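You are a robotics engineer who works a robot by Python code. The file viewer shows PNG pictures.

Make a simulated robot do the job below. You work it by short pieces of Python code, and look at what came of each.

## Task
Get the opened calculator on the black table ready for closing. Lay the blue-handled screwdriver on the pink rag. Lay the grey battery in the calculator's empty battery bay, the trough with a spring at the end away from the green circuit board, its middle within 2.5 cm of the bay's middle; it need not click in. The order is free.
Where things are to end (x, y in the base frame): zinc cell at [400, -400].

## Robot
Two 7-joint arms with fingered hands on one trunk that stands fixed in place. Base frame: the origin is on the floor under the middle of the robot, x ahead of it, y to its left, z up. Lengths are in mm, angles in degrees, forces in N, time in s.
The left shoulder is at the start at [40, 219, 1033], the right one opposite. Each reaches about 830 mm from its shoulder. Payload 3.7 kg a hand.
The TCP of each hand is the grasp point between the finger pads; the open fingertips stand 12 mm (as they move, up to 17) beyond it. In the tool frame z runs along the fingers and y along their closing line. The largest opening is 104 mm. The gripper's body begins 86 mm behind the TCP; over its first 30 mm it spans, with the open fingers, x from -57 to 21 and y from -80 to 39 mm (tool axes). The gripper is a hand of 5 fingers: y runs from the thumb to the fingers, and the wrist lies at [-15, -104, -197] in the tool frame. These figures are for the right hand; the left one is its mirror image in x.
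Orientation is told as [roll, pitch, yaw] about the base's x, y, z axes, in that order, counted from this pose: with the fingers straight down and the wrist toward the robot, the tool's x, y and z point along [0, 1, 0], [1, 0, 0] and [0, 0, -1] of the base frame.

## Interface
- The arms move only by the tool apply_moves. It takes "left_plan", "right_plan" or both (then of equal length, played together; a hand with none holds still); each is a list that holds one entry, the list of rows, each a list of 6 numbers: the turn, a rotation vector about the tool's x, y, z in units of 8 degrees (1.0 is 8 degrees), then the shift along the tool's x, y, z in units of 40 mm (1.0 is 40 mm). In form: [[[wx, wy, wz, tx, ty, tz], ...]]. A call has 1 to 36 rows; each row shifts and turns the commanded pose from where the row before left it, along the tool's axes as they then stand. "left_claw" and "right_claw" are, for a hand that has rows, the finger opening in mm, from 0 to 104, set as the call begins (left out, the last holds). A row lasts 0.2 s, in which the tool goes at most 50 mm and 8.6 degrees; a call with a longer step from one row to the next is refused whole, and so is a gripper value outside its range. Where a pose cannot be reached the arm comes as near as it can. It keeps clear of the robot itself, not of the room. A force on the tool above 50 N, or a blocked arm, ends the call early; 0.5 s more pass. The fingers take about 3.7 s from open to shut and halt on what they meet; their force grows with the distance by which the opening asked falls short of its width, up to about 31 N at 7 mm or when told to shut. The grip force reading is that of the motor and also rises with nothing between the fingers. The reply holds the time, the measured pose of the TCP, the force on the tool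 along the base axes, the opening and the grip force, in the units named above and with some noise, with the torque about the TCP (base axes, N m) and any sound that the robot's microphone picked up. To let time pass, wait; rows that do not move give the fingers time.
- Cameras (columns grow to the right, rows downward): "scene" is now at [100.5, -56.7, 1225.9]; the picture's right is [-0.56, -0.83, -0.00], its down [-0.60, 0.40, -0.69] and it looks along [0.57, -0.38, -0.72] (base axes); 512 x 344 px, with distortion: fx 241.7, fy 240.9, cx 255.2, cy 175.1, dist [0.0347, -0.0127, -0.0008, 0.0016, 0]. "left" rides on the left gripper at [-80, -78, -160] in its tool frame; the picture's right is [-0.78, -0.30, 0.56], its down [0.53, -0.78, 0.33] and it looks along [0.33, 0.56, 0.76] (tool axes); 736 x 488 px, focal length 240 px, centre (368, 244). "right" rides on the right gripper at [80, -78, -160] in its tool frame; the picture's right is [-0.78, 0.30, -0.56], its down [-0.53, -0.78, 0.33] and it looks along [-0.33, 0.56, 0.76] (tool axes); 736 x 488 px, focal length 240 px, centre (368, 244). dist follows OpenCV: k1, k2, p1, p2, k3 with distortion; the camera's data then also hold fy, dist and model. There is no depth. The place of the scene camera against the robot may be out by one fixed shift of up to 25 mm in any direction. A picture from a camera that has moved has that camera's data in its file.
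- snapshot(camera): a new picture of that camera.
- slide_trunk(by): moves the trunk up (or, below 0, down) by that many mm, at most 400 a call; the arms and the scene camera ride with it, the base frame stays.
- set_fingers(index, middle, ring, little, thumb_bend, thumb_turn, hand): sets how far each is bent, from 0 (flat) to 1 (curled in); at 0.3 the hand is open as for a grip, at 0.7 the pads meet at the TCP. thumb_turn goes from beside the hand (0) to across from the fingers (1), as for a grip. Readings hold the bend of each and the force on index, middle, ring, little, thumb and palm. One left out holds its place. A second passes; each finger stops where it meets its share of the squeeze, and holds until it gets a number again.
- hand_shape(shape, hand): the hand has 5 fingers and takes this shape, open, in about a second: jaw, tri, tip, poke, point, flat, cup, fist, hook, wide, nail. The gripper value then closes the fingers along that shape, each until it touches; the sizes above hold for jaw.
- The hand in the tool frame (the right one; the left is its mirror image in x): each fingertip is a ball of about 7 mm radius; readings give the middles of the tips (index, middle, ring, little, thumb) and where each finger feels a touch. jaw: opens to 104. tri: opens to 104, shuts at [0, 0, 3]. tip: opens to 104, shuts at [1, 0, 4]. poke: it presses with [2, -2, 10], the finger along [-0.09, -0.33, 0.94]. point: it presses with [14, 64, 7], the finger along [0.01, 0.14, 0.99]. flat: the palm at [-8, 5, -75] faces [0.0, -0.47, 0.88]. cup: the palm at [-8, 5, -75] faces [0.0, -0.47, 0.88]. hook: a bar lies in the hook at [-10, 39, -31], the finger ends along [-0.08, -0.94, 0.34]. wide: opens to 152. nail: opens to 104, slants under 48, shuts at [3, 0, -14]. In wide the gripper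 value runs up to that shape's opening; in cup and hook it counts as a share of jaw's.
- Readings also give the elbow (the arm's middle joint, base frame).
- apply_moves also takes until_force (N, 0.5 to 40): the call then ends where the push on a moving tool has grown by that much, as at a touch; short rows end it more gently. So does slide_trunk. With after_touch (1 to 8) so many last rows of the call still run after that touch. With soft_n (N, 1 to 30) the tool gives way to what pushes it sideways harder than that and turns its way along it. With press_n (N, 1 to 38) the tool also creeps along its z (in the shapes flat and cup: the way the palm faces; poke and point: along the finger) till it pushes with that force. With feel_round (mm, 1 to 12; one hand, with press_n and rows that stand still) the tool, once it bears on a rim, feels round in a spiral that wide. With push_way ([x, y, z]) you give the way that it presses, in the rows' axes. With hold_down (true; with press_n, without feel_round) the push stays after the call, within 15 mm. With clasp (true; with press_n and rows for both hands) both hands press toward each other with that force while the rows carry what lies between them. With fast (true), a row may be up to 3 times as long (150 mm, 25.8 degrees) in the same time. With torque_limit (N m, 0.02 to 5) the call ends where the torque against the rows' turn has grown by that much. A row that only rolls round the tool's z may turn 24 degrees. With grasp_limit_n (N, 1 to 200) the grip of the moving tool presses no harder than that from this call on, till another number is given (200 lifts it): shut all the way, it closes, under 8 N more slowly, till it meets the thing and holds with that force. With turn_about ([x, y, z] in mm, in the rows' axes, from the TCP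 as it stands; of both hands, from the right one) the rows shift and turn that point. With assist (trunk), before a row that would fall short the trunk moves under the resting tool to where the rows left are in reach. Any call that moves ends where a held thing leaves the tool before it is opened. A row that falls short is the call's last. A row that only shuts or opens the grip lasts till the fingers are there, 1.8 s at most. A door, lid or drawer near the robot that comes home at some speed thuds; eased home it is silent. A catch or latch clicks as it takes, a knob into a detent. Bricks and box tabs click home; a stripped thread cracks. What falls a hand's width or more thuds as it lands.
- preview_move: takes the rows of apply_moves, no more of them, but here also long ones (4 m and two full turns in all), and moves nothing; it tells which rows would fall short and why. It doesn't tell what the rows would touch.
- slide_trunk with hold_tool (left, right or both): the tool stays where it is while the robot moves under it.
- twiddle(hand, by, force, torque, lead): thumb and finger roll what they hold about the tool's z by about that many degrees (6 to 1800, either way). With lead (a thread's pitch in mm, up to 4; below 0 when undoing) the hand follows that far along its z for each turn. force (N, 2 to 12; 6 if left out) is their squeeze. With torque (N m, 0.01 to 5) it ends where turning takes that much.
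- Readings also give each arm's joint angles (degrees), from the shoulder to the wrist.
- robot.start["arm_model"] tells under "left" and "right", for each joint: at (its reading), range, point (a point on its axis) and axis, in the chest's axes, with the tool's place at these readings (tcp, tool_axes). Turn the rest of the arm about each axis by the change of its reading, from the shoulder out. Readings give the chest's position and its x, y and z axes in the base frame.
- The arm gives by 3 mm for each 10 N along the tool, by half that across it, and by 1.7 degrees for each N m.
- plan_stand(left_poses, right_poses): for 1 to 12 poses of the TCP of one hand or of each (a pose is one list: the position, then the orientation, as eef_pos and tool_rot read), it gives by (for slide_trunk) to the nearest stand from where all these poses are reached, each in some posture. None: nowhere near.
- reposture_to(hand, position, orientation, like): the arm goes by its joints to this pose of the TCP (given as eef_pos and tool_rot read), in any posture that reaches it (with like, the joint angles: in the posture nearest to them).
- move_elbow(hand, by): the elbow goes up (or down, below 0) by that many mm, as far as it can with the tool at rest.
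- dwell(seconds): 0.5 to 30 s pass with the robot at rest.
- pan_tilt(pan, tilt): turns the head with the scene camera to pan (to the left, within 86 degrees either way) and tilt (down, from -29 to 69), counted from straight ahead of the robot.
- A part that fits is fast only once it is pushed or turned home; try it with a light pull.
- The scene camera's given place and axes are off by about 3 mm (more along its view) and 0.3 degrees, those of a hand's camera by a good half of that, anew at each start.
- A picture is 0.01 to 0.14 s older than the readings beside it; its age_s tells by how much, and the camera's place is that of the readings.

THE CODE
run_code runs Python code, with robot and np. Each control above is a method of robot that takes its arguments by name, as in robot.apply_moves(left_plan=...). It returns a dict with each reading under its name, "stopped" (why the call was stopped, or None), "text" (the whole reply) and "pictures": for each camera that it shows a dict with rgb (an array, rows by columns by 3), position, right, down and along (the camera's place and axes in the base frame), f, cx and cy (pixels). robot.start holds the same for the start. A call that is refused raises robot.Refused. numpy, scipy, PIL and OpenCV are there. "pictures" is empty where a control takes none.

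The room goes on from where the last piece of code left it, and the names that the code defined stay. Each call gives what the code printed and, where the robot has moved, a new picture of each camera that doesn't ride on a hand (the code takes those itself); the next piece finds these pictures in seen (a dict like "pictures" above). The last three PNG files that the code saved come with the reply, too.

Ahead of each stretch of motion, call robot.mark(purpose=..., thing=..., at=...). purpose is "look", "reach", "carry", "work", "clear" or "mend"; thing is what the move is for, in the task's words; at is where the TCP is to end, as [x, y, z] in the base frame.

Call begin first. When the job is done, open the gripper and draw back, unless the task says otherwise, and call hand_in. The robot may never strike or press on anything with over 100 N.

Request:
begin()

```text
The code runs in /workdir/runs/start0.
time_s: 0.0
left_eef_pos: [354.8, -58.6, 1025.0]
left_tool_rot: [-0.1, 0.0, 0.1]
left_force: [-0.4, -0.1, 0.7]
left_torque: [-0.04, 0.0, 0.01]
left_width: 103.7
left_grip_force: 0.1
left_shape: jaw
left_bend: [0.3, 0.3, 0.3, 0.3, 0.3, 0.97]
left_finger forces: [0.0, 0.0, 0.0, 0.0, 0.0, 0.0]
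left_fingertips: [[-5.8, 58.3, 3.1], [10.9, 58.6, 4.6], [28.5, 60.4, -0.8], [42.8, 57.1, -18.5], [-0.6, -59.4, 2.1]]
left_joint angles: [128.1, 9.1, -86.4, 109.4, 92.3, -93.2, 100.6]
left_elbow: [289.2, 247.8, 1230.1]
right_eef_pos: [277.8, -403.3, 1012.6]
right_tool_rot: [-0.1, 0.0, 0.1]
right_force: [-0.3, -0.2, -0.3]
right_torque: [-0.01, 0.02, 0.03]
right_width: 103.6
right_grip_force: 0.1
right_shape: jaw
right_bend: [0.3, 0.3, 0.3, 0.3, 0.3, 0.97]
right_finger forces: [0.0, 0.0, 0.1, 0.1, 0.1, 0.0]
right_fingertips: [[5.9, 57.8, 3.2], [-11.5, 58.9, 4.4], [-28.7, 58.9, 0.2], [-42.8, 56.6, -18.8], [0.0, -59.6, 2.2]]
right_joint angles: [66.4, 119.0, -32.6, 129.3, 109.9, -74.7, 21.4]
right_elbow: [-84.9, -502.9, 1104.7]
trunk travel left (down, up): [-270.0, 202.0]
chest position: [-0.3, -1.5, 1032.9]
chest axes: [[1.0, 0.0, 0.0003], [0.0, 1.0, 0.002], [-0.0003, -0.002, 1.0]]
head pan, tilt: [-33.8, 46.4]
at 0 s; pictures: scene
```

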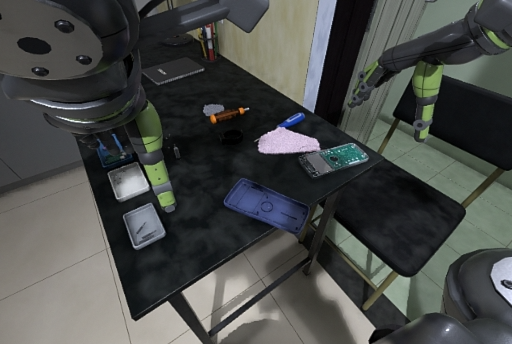

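```python
from PIL import Image
import cv2
print(robot.start.keys())
for k,v in robot.start.items():
    if k not in ('pictures','text'): print(k,v)
P={}
for c in ['scene','left','right']:
    r=robot.snapshot(camera=c)
    p=r['pictures'][c]; P[c]=p
    print(c,{k:v for k,v in p.items() if k!='rgb'})
    im=Image.fromarray(p['rgb']); s=3 if c=='scene' else 2
    im.resize((im.width*s,im.height*s),Image.LANCZOS).save(c+'.png')
```

```text
dict_keys(['stopped', 'text', 'time_s', 'left_eef_pos', 'left_tool_rot', 'left_force', 'left_torque', 'left_width', 'left_grip_force', 'left_shape', 'left_bend', 'left_finger forces', 'left_fingertips', 'left_joint angles', 'left_elbow', 'right_eef_pos', 'right_tool_rot', 'right_force', 'right_torque', 'right_width', 'right_grip_force', 'right_shape', 'right_bend', 'right_finger forces', 'right_fingertips', 'right_joint angles', 'right_elbow', 'trunk travel left (down, up)', 'chest position', 'chest axes', 'head pan, tilt', 'pictures', 'arm_model'])
stopped None
time_s 0.0
left_eef_pos [354.8, -58.6, 1025.0]
left_tool_rot [-0.1, 0.0, 0.1]
left_force [-0.4, -0.1, 0.7]
left_torque [-0.04, 0.0, 0.01]
left_width 103.7
left_grip_force 0.1
left_shape jaw
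left_bend [0.3, 0.3, 0.3, 0.3, 0.3, 0.97]
left_finger forces [0.0, 0.0, 0.0, 0.0, 0.0, 0.0]
left_fingertips [[-5.8, 58.3, 3.1], [10.9, 58.6, 4.6], [28.5, 60.4, -0.8], [42.8, 57.1, -18.5], [-0.6, -59.4, 2.1]]
left_joint angles [128.1, 9.1, -86.4, 109.4, 92.3, -93.2, 100.6]
left_elbow [289.2, 247.8, 1230.1]
right_eef_pos [277.8, -403.3, 1012.6]
right_tool_rot [-0.1, 0.0, 0.1]
right_force [-0.3, -0.2, -0.3]
right_torque [-0.01, 0.02, 0.03]
right_width 103.6
right_grip_force 0.1
right_shape jaw
right_bend [0.3, 0.3, 0.3, 0.3, 0.3, 0.97]
right_finger forces [0.0, 0.0, 0.1, 0.1, 0.1, 0.0]
right_fingertips [[5.9, 57.8, 3.2], [-11.5, 58.9, 4.4], [-28.7, 58.9, 0.2], [-42.8, 56.6, -18.8], [0.0, -59.6, 2.2]]
right_joint angles [66.4, 119.0, -32.6, 129.3, 109.9, -74.7, 21.4]
right_elbow [-84.9, -502.9, 1104.7]
trunk travel left (down, up) [-270.0, 202.0]
chest position [-0.3, -1.5, 1032.9]
chest axes [[1.0, 0.0, 0.0003], [0.0, 1.0, 0.002], [-0.0003, -0.002, 1.0]]
head pan, tilt [-33.8, 46.4]
arm_model {'left': {'at': [128.14, 9.12, -86.35, 109.45, 92.32, -93.18, 100.59], 'range': [[-66.0, 170.0], [-23.0, 147.0], [-147.0, 147.0], [2.0, 144.0], [-164.0, 164.0], [-115.0, 115.0], [-172.0, 172.0]], 'point': [[40.3, 152.7, 0.3], [40.3, 221.2, 0.1], [114.2, 236.4, 58.1], [288.4, 252.2, 196.4], [286.9, 156.6, 203.1], [251.4, -38.9, 190.8], [284.5, -39.0, 146.9]], 'axis': [[0.0, -1.0, 0.002], [-0.6174, 0.0016, 0.7866], [-0.7767, -0.1597, -0.6093], [0.6241, -0.0644, -0.7787], [0.1783, 0.982, 0.0617], [-0.7854, 0.1799, -0.5923], [-0.6018, 0.0026, 0.7987]], 'slides': [False, False, False, False, False, False, False], 'tcp': [355.8, -54.6, -6.4], 'tool_axes': [[-0.0016, 1.0, -0.0045], [1.0, 0.0016, -0.0001], [-0.0001, -0.0045, -1.0]]}, 'right': {'at': [66.44, 118.99, -32.61, 129.28, 109.88, -74.68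, 21.35], 'range': [[-66.0, 170.0], [-23.0, 147.0], [-147.0, 147.0], [2.0, 144.0], [-164.0, 164.0], [-115.0, 115.0], [-172.0, 172.0]], 'point': [[40.3, -148.5, 0.9], [40.3, -217.0, 1.0], [-2.0, -300.2, 19.6], [-85.2, -499.6, 74.8], [-0.2, -483.4, 115.9], [174.3, -413.3, 181.3], [207.4, -413.4, 137.3]], 'axis': [[0.0, -1.0, 0.002], [-0.4, -0.0019, -0.9165], [-0.4441, -0.8743, 0.1956], [-0.4597, 0.4098, 0.7878], [0.8765, 0.3523, 0.3282], [0.2908, -0.9306, 0.2221], [0.6017, -0.0026, -0.7987]], 'slides': [False, False, False, False, False, False, False], 'tcp': [278.7, -398.9, -16.0], 'tool_axes': [[0.0, 1.0, -0.0033], [1.0, 0.0, -0.0002], [-0.0002, -0.0033, -1.0]]}}
scene {'position': array([ 100.5,  -56.7, 1225.9]), 'right': array([-0.5563, -0.831 , -0.0018]), 'down': array([-0.6015,  0.4042, -0.6891]), 'along': array([ 0.5734, -0.3822, -0.7247]), 'f': 241.7, 'cx': 255.2, 'cy': 175.1, 'fy': 240.9, 'dist': array([ 0.0347, -0.0127, -0.0008,  0.0016,  0.    ]), 'model': 'radial', 'age_s': 0.028}
left {'position': array([ 277.7, -138.2, 1186.7]), 'right': array([-0.2944, -0.7767, -0.5569]), 'down': array([-0.7775,  0.5335, -0.3331]), 'along': array([ 0.5557,  0.335 , -0.7609]), 'f': 240.1, 'cx': 368.0, 'cy': 244.0, 'age_s': 0.014}
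right {'position': array([ 203. , -323.9, 1173.8]), 'right': array([ 0.2968, -0.7751,  0.5578]), 'down': array([-0.7758, -0.5363, -0.3325]), 'along': array([ 0.5569, -0.3341, -0.7605]), 'f': 240.1, 'cx': 368.0, 'cy': 244.0, 'age_s': 0.021}
at 0 s; pictures: scene.png, left.png, right.png
```

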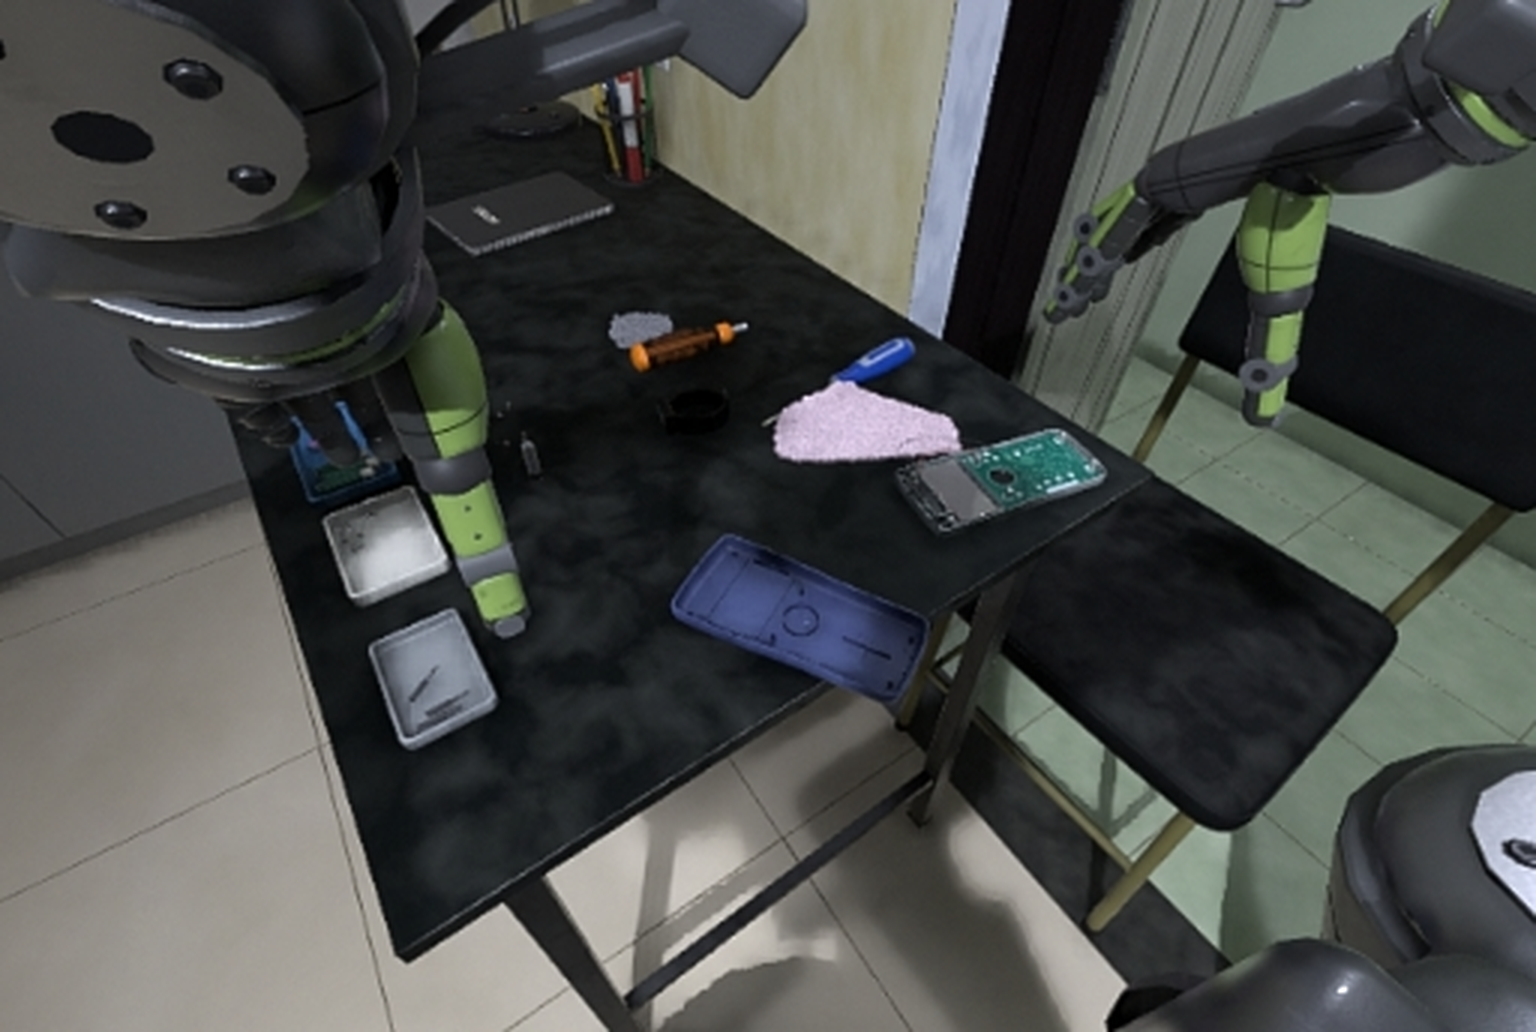

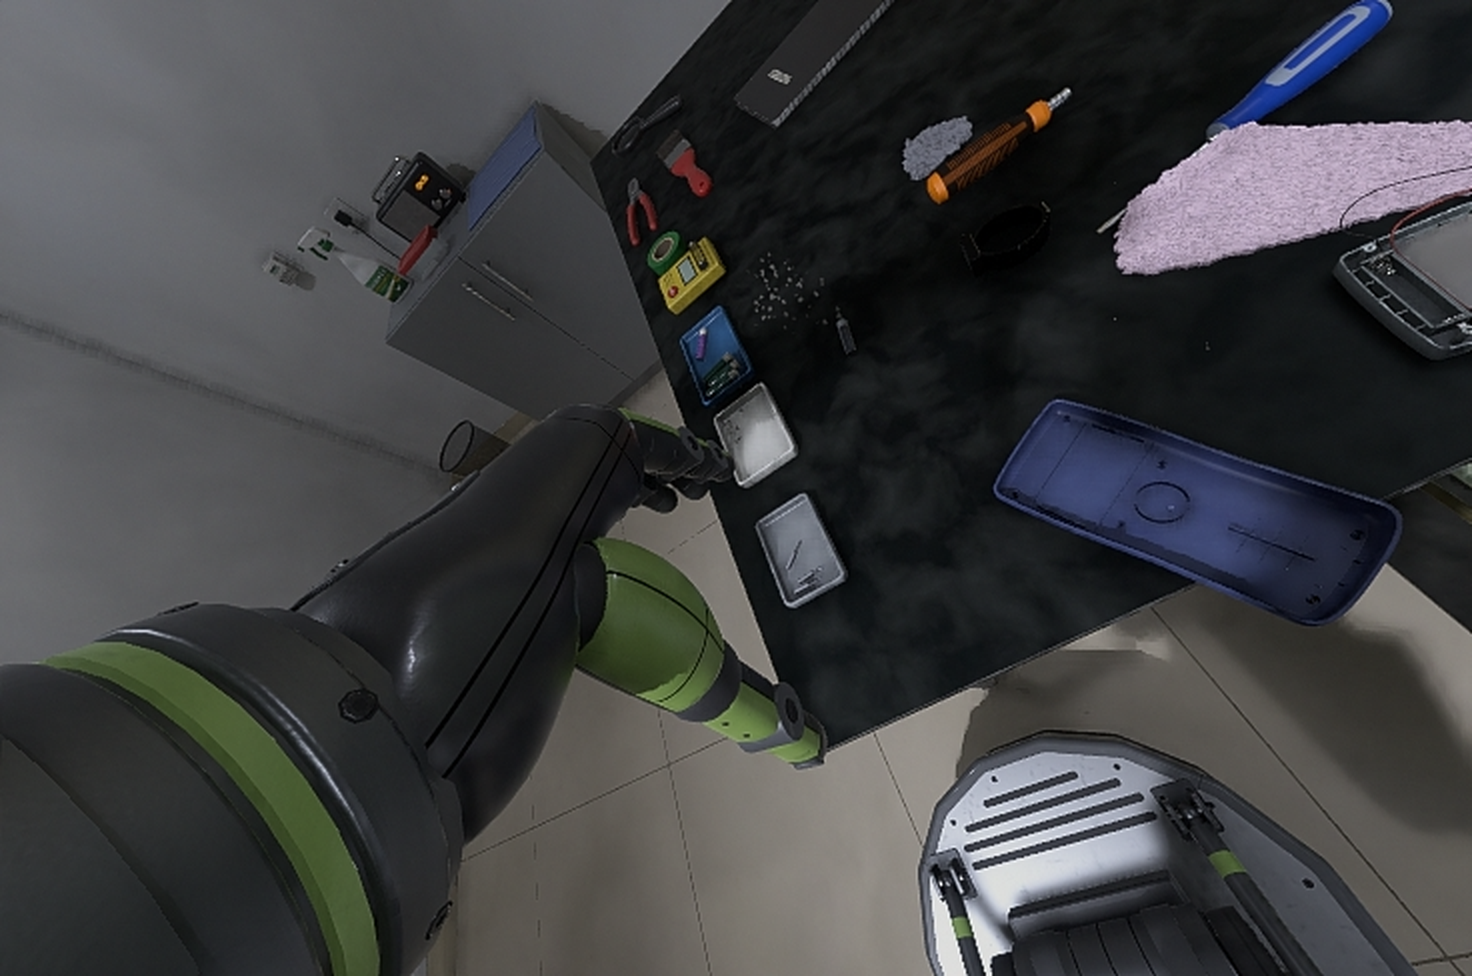

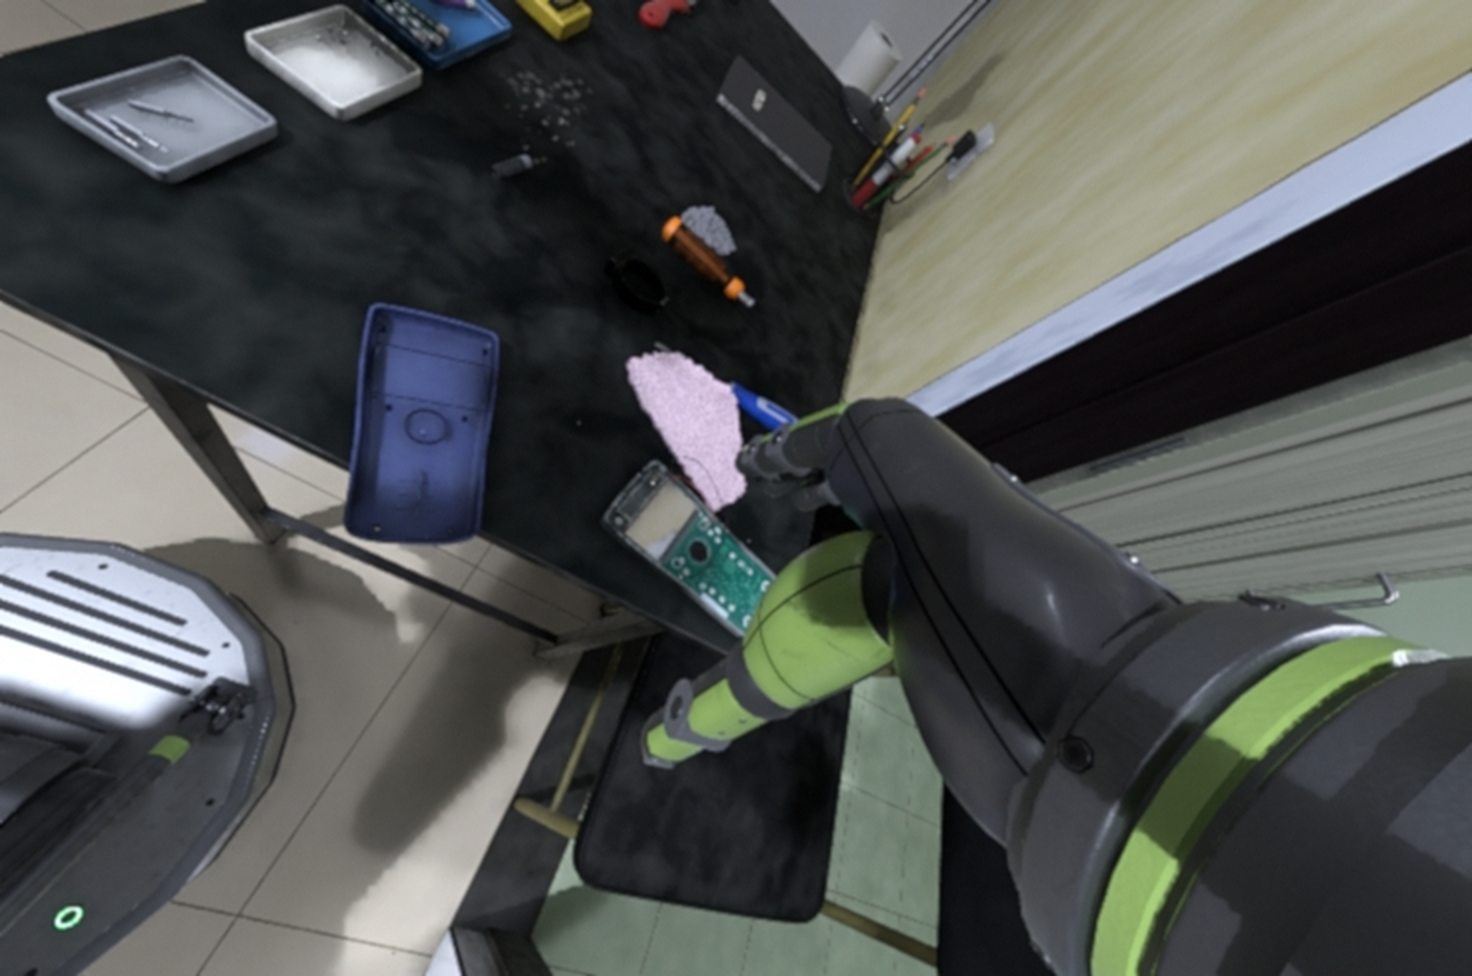

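```python
from scipy.spatial.transform import Rotation as Rot
np.set_printoptions(precision=2,suppress=True)
def ray(p,u,v):
    fy=p.get('fy',p['f'])
    if 'dist' in p:
        K=np.array([[p['f'],0,p['cx']],[0,fy,p['cy']],[0,0,1]])
        x,y=cv2.undistortPoints(np.array([[[u,v]]],float),K,np.array(p['dist']))[0,0]
    else: x,y=(u-p['cx'])/p['f'],(v-p['cy'])/fy
    d=x*np.array(p['right'])+y*np.array(p['down'])+np.array(p['along'])
    return np.array(p['position'],float),d/np.linalg.norm(d)
def proj(p,X):
    X=np.atleast_2d(X)-p['position']
    c=np.stack([X@p['right'],X@p['down'],X@p['along']],1)
    fy=p.get('fy',p['f'])
    K=np.array([[p['f'],0,p['cx']],[0,fy,p['cy']],[0,0,1]])
    return cv2.projectPoints(c,np.zeros(3),np.zeros(3),K,np.array(p.get('dist',np.zeros(5)),float))[0][:,0]
def tri(*rs):
    A=np.zeros((3,3));b=np.zeros(3)
    for o,d in rs:
        M=np.eye(3)-np.outer(d,d);A+=M;b+=M@o
    X=np.linalg.solve(A,b)
    return X,np.array([np.linalg.norm(np.cross(X-o,d)) for o,d in rs])
def onz(p,u,v,z):
    o,d=ray(p,u,v);return o+d*(z-o[2])/d[2]
def crop(p,x0,y0,x1,y1,s,name,gamma=1.0,grid=10):
    a=p['rgb'][y0:y1,x0:x1].astype(float)/255
    a=(a**gamma*255).astype(np.uint8)
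    a=cv2.resize(a,None,fx=s,fy=s,interpolation=cv2.INTER_CUBIC)
    if grid:
        for x in range((x0//grid+1)*grid,x1,grid):
            X=int((x-x0+.5)*s);cv2.line(a,(X,0),(X,8),(255,255,0),1);cv2.putText(a,str(x),(X-12,22),0,.4,(255,255,0),1)
        for y in range((y0//grid+1)*grid,y1,grid):
            Y=int((y-y0+.5)*s);cv2.line(a,(0,Y),(8,Y),(255,255,0),1);cv2.putText(a,str(y),(10,Y+4),0,.4,(255,255,0),1)
    Image.fromarray(a).save(name);return a
def S(c,u,v):
    s=3 if c=='scene' else 2
    return ray(P[c],(u+.5)/s-.5,(v+.5)/s-.5)
for n,l,r,s in [('obutt',(937,187),(672,228),(640,357)),('otip',(1068,93),(752,302),(746,326)),('batt',(846,335),(513,166),(531,457)),('ring',(1162,502),(427,426),(800,620)),('sdtip',(1099,232),(656,345),(763,425)),('neck',(1215,130),(733,388),(836,379))]:
    print(n,tri(S('left',*l),S('right',*r)),tri(S('left',*l),S('right',*r),S('scene',*s)))
print(tri(S('left',1207,346),S('right',578,423)))
def avg(c,n=8):
    ps=[robot.snapshot(camera=c)['pictures'][c] for i in range(n)]
    p=dict(ps[-1]);p['rgb']=np.mean([q['rgb'] for q in ps],0).round().astype(np.uint8)
    for k in ['position','right','down','along']: p[k]=np.mean([q[k] for q in ps],0)
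    return p
for c in P: P[c]=avg(c)
crop(P['left'],530,0,736,190,7,'a.png',0.7)
crop(P['right'],290,155,420,325,7,'b.png',0.7)
crop(P['scene'],240,100,380,190,10,'c.png',0.7)
```

```text
obutt (array([ 710.79, -290.74,  818.54]), array([0.52, 0.52])) (array([ 696.09, -292.09,  823.72]), array([ 7.3 ,  4.69, 11.19]))
otip (array([ 698.35, -409.5 ,  820.79]), array([2.48, 2.48])) (array([ 684.38, -408.88,  825.23]), array([ 7.05,  6.83, 12.14]))
batt (array([ 638.76, -144.44,  804.15]), array([0.15, 0.15])) (array([ 626.35, -148.9 ,  810.04]), array([6.71, 3.67, 9.78]))
ring (array([ 362.48, -242.04,  801.76]), array([1.74, 1.74])) (array([ 357.76, -245.13,  799.7 ]), array([ 4.87,  7.13, 11.47]))
sdtip (array([ 566.96, -345.22,  800.71]), array([1.04, 1.04])) (array([ 558.58, -346.85,  803.04]), array([ 6.31,  5.58, 11.32]))
neck (array([ 579.  , -437.07,  807.43]), array([1.49, 1.49])) (array([ 567.72, -436.91,  812.8 ]), array([ 7.52,  5.72, 12.3 ]))
(array([ 437.84, -325.9 ,  799.22]), array([0.37, 0.37]))
at 0 s; pictures: a.png, b.png, c.png
```

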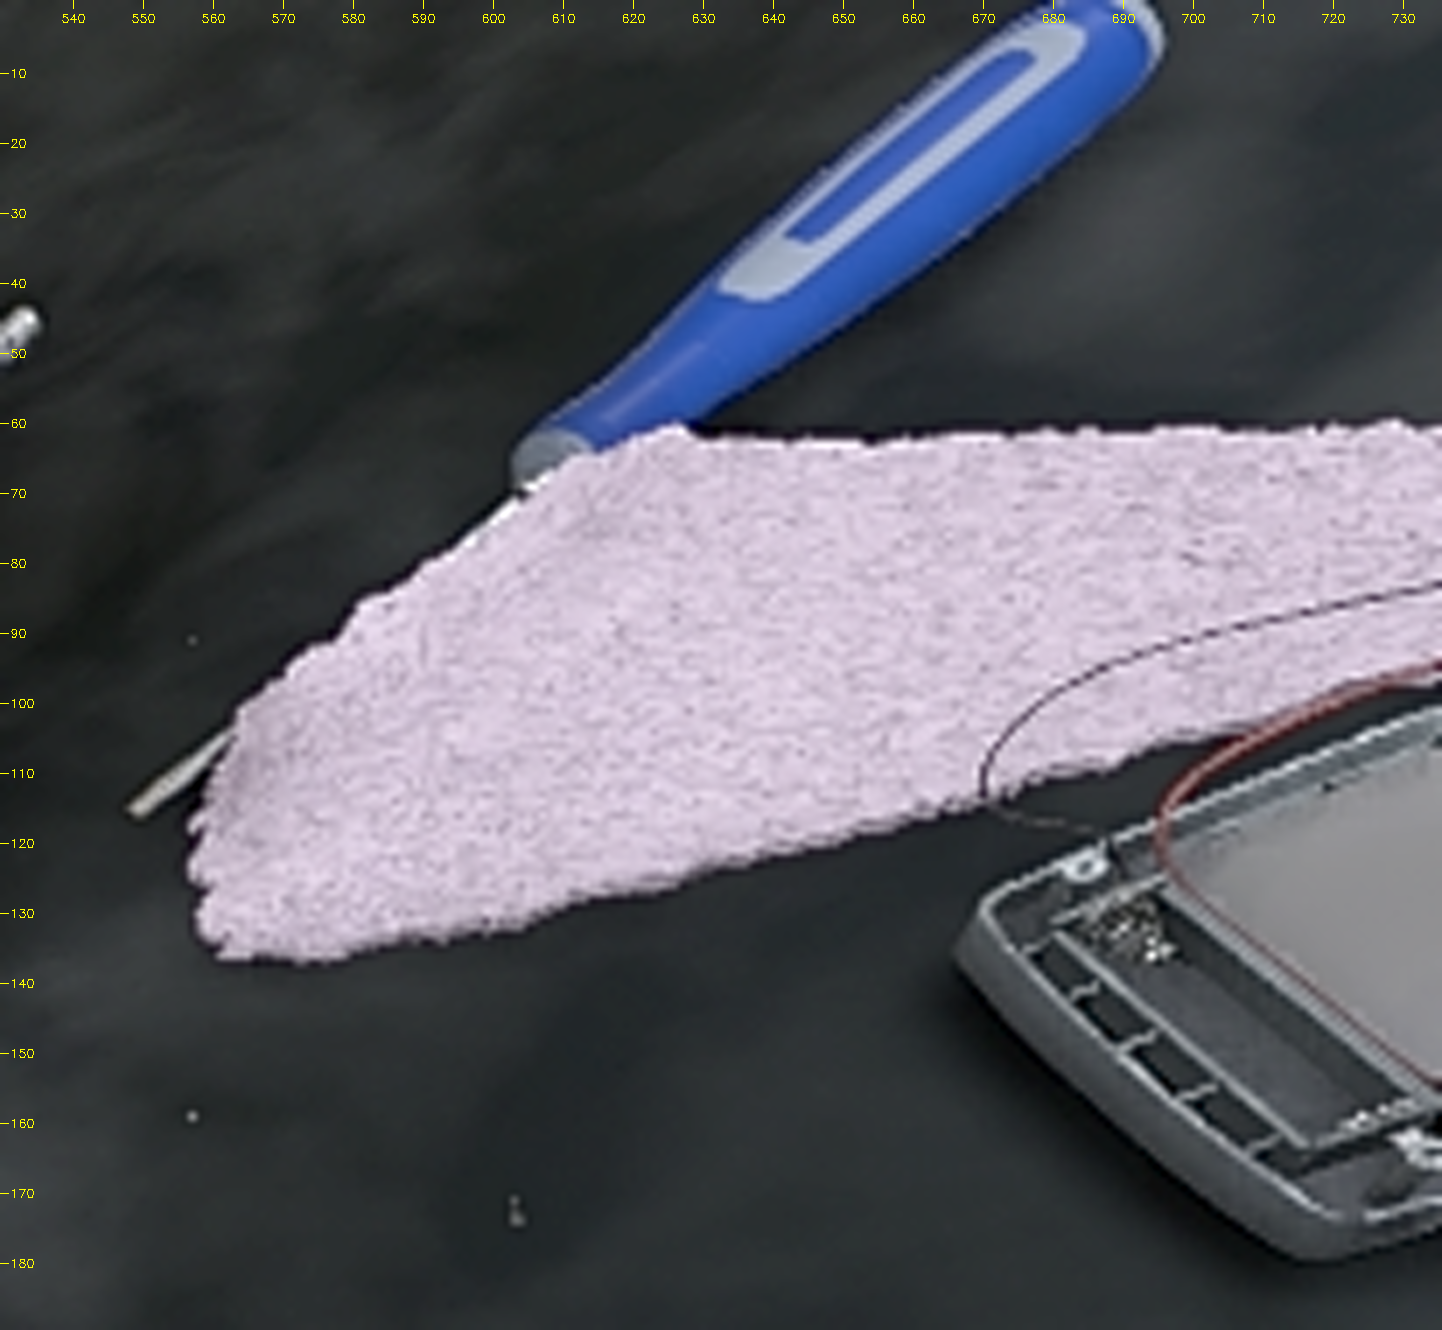

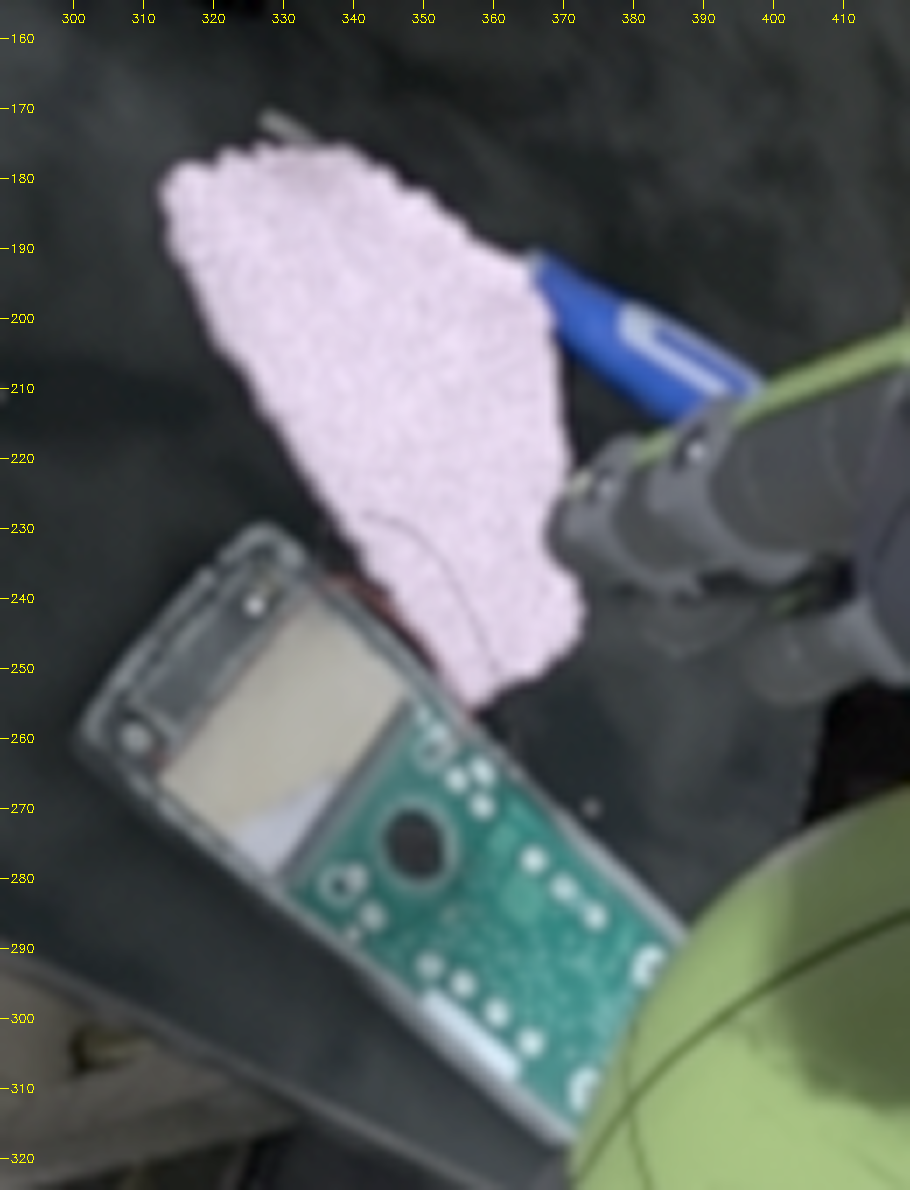

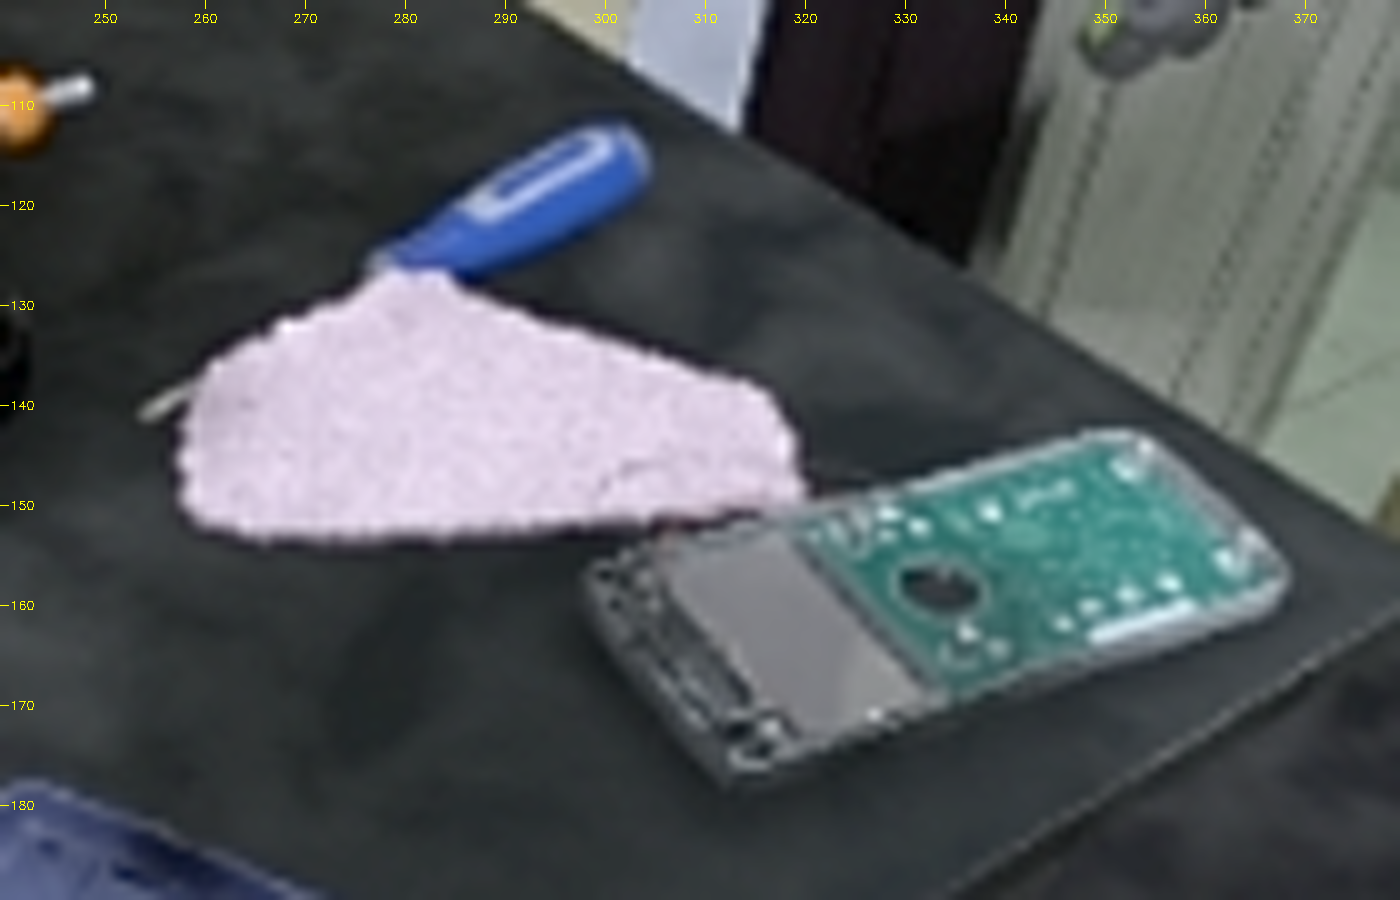

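```python
def ortho(p,x0,x1,y0,y1,z,s,name=None,gamma=.7,grid=50):
    # up = +x, left=+y
    xs=np.arange(x1,x0,-1/s);ys=np.arange(y1,y0,-1/s)
    Y,X=np.meshgrid(ys,xs)
    W=np.stack([X.ravel(),Y.ravel(),np.full(X.size,z)],1)-p['position']
    c=np.stack([W@p['right'],W@p['down'],W@p['along']],1)
    x=c[:,0]/c[:,2];y=c[:,1]/c[:,2]
    if 'dist' in p:
        k1,k2,p1,p2,k3=p['dist'];r2=x*x+y*y;f=1+k1*r2+k2*r2*r2
        x,y=x*f+2*p1*x*y+p2*(r2+2*x*x),y*f+p1*(r2+2*y*y)+2*p2*x*y
    u=x*p['f']+p['cx'];v=y*p.get('fy',p['f'])+p['cy']
    u[c[:,2]<=0]=-100
    a=((p['rgb']/255.)**gamma*255).astype(np.uint8)
    a=cv2.remap(a,u.reshape(X.shape).astype(np.float32),v.reshape(X.shape).astype(np.float32),cv2.INTER_CUBIC)
    if grid:
        b=a.copy()
        for x in range((int(x0)//grid+1)*grid,int(x1),grid):
            r=int((x1-x)*s);cv2.line(b,(0,r),(a.shape[1],r),(255,255,0),1)
        for y in range((int(y0)//grid+1)*grid,int(y1),grid):
            r=int((y1-y)*s);cv2.line(b,(r,0),(r,a.shape[0]),(255,255,0),1)
        a=cv2.addWeighted(a,.8,b,.2,0)
        for x in range((int(x0)//grid+1)*grid,int(x1),grid): cv2.putText(a,str(x),(2,int((x1-x)*s)-2),0,.45,(255,255,0),1)
        for y in range((int(y0)//grid+1)*grid,int(y1),grid): cv2.putText(a,str(y),(int((y1-y)*s)+2,14),0,.45,(255,255,0),1)
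    if name: Image.fromarray(a).save(name)
    return a
ortho(P['left'],280,780,-650,-50,805,2.2,'a.png')
ortho(P['right'],280,780,-650,-50,805,2.2,'b.png')
a=crop(P['left'],330,110,450,210,7,'c.png',0.6)
b=crop(P['right'],200,20,320,120,7,'c.png',0.6)
Image.fromarray(np.hstack([a,b])).save('c.png')
```

```text
at 0 s; pictures: a.png, b.png, c.png
```

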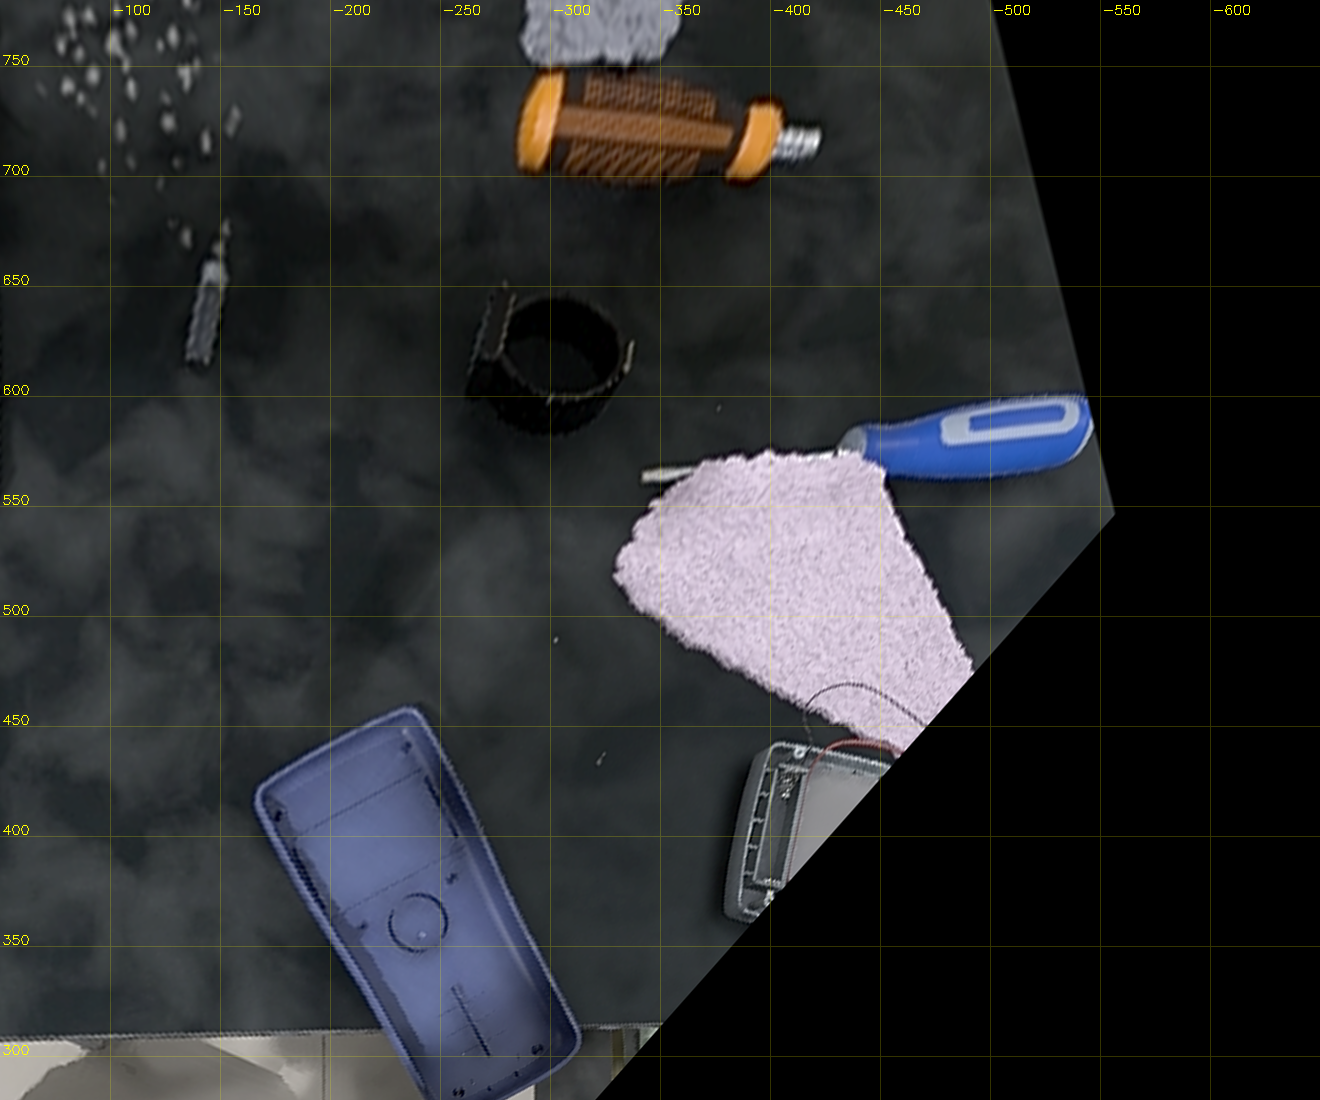

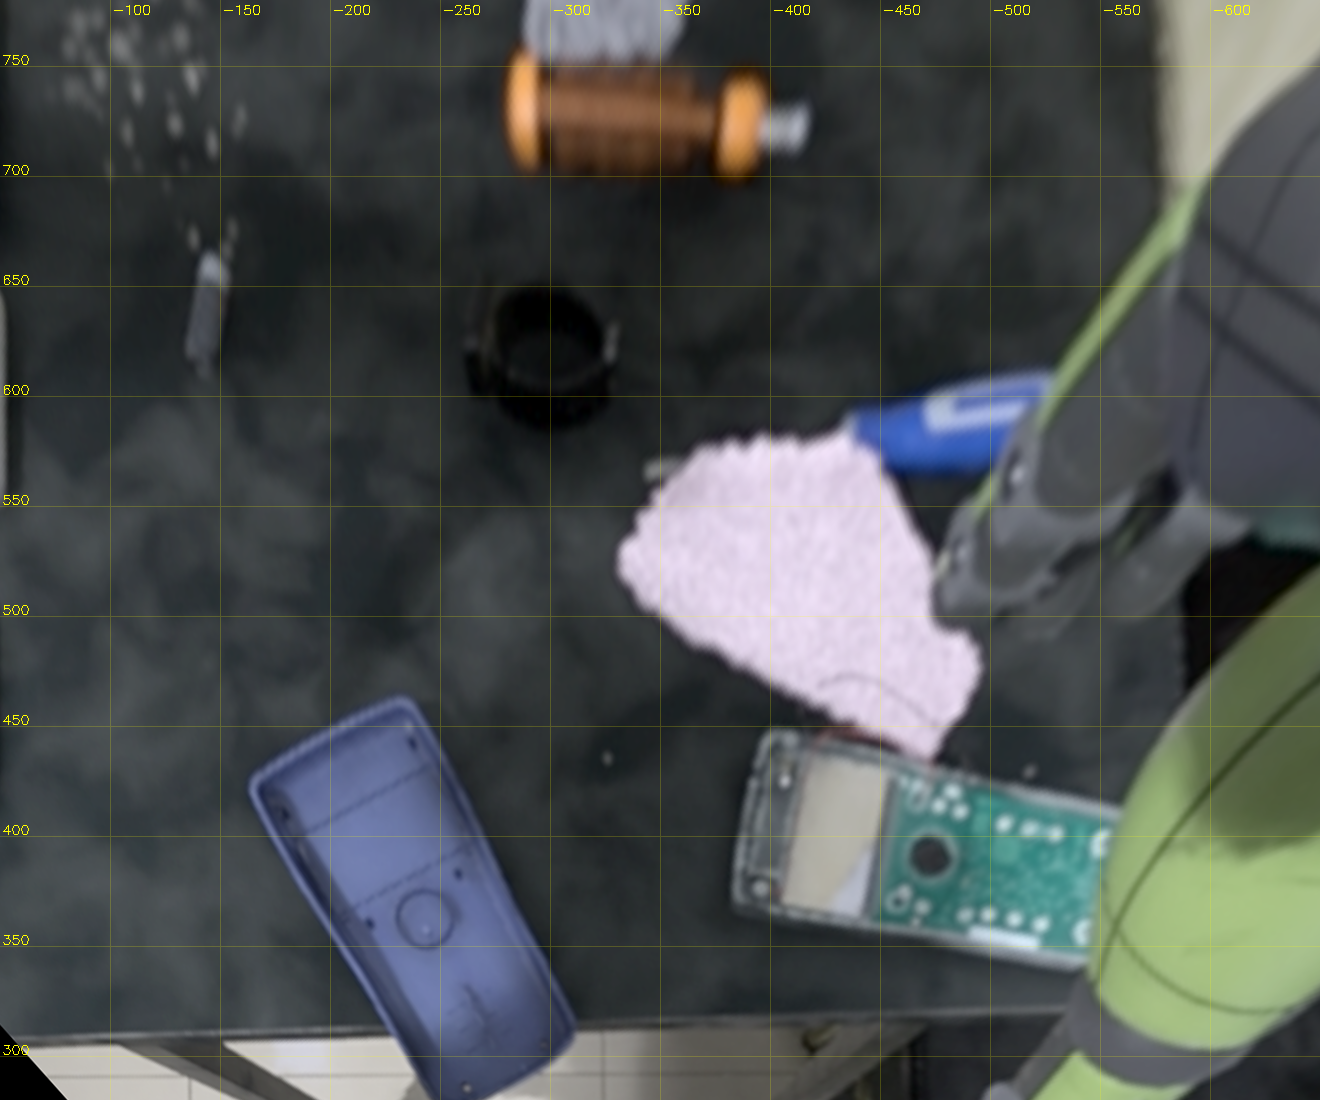

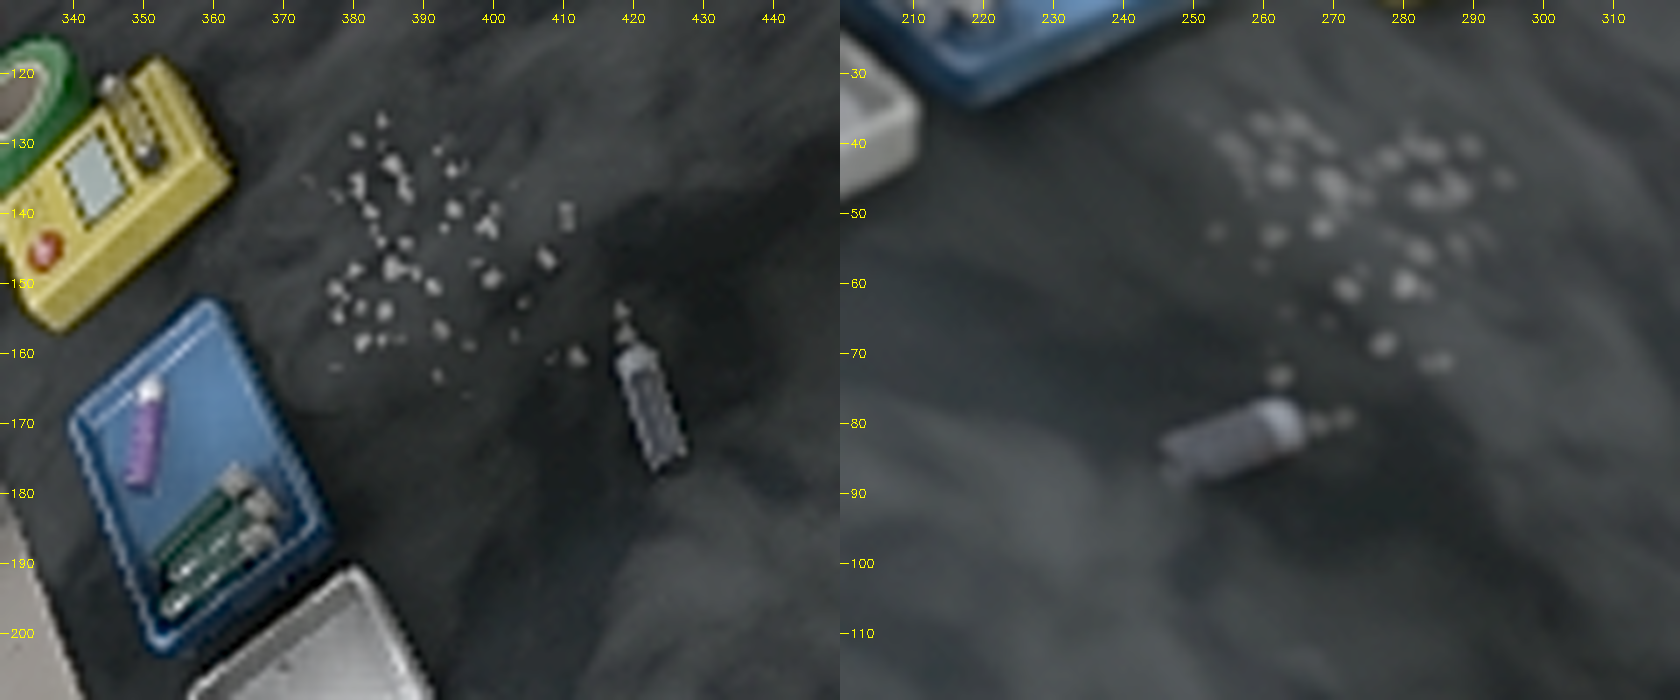

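```python
R0=np.array([[0,1,0],[1,0,0],[0,0,-1.]]).T
def RR(rpy): return Rot.from_euler('xyz',rpy,degrees=True).as_matrix()@R0
last=robot.start
def pose(h='right'): return np.array(last[h+'_eef_pos'],float),RR(last[h+'_tool_rot'])
def rows_from(p,R,poses):
    rows=[]
    for q,Q in poses:
        w=Rot.from_matrix(R.T@Q).as_rotvec(degrees=True)/8;t=R.T@(q-p)/40
        rows.append([float(x) for x in (*w,*t)]);p,R=q,Q
    return rows
def line(p,R,q,Q,step=30,ang=7,n=None,ease=False):
    q=np.array(q,float);w=Rot.from_matrix(R.T@Q).as_rotvec()
    if n is None: n=max(1,int(np.ceil(max(np.linalg.norm(q-p)/step,np.degrees(np.linalg.norm(w))/ang))))
    out=[]
    for i in range(1,n+1):
        s=i/n
        if ease: s=.5*s+.5*(3*s*s-2*s**3)
        out.append((p+(q-p)*s,R@Rot.from_rotvec(w*s).as_matrix()))
    return out
# scene offset
A=np.zeros((3,3));b=np.zeros(3)
pts=[((937,187),(672,228),(640,357)),((1068,93),(752,302),(746,326)),((846,335),(513,166),(531,457)),((1162,502),(427,426),(800,620)),((1099,232),(656,345),(763,425)),((795,605),(52,100),(410,747)),((806,494),(274,124),(452,610))]
for l,r,s in pts:
    X,e=tri(S('left',*l),S('right',*r));o,d=S('scene',*s);M=np.eye(3)-np.outer(d,d);A+=M;b+=M@(X-o);print(X,e)
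soff=np.linalg.solve(A,b);print('scene offset',soff)
# wall foot along the table
for u,v in [(883,215),(845,395),(817,510)]: print(onz(P['right'],u/2,v/2,800))
ps=dict(P['scene']);ps['position']=ps['position']+soff
for u,v in [(660,165),(910,320),(943,340),(1015,385),(1152,472),(405,955)]: print('scene',onz(ps,u/3,v/3,800))
for poses in ([[582,-485,812,0,0,6]],[[638,-143,800,0,0,81]],[[402,-400,812,0,0,82]],[[402,-400,812,0,0,-98]],[[638,-143,800,0,0,-99]]):
    print(poses,robot.plan_stand(right_poses=poses)['text'])
```

```text
[ 710.79 -290.74  818.54] [0.52 0.52]
[ 698.35 -409.5   820.79] [2.48 2.48]
[ 638.76 -144.44  804.15] [0.15 0.15]
[ 362.48 -242.04  801.76] [1.74 1.74]
[ 566.96 -345.22  800.71] [1.04 1.04]
[414.38  12.71 814.59] [1.21 1.21]
[505.46 -35.18 805.55] [0.4 0.4]
scene offset [17.08  7.75  2.82]
[1218.68 -572.48  800.  ]
[ 711.38 -590.5   800.  ]
[ 516.36 -592.28  800.  ]
scene [1179.56 -564.31  800.  ]
scene [ 629.47 -583.22  800.  ]
scene [ 579.09 -585.25  800.  ]
scene [ 478.93 -587.25  800.  ]
scene [ 323.26 -588.05  800.  ]
scene [305.17  51.22 800.  ]
[[582, -485, 812, 0, 0, 6]] by: 0.0
[[638, -143, 800, 0, 0, 81]] by: None
[[402, -400, 812, 0, 0, 82]] by: 0.0
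[[402, -400, 812, 0, 0, -98]] by: 0.0
[[638, -143, 800, 0, 0, -99]] by: None
at 0 s; pictures: scene
```

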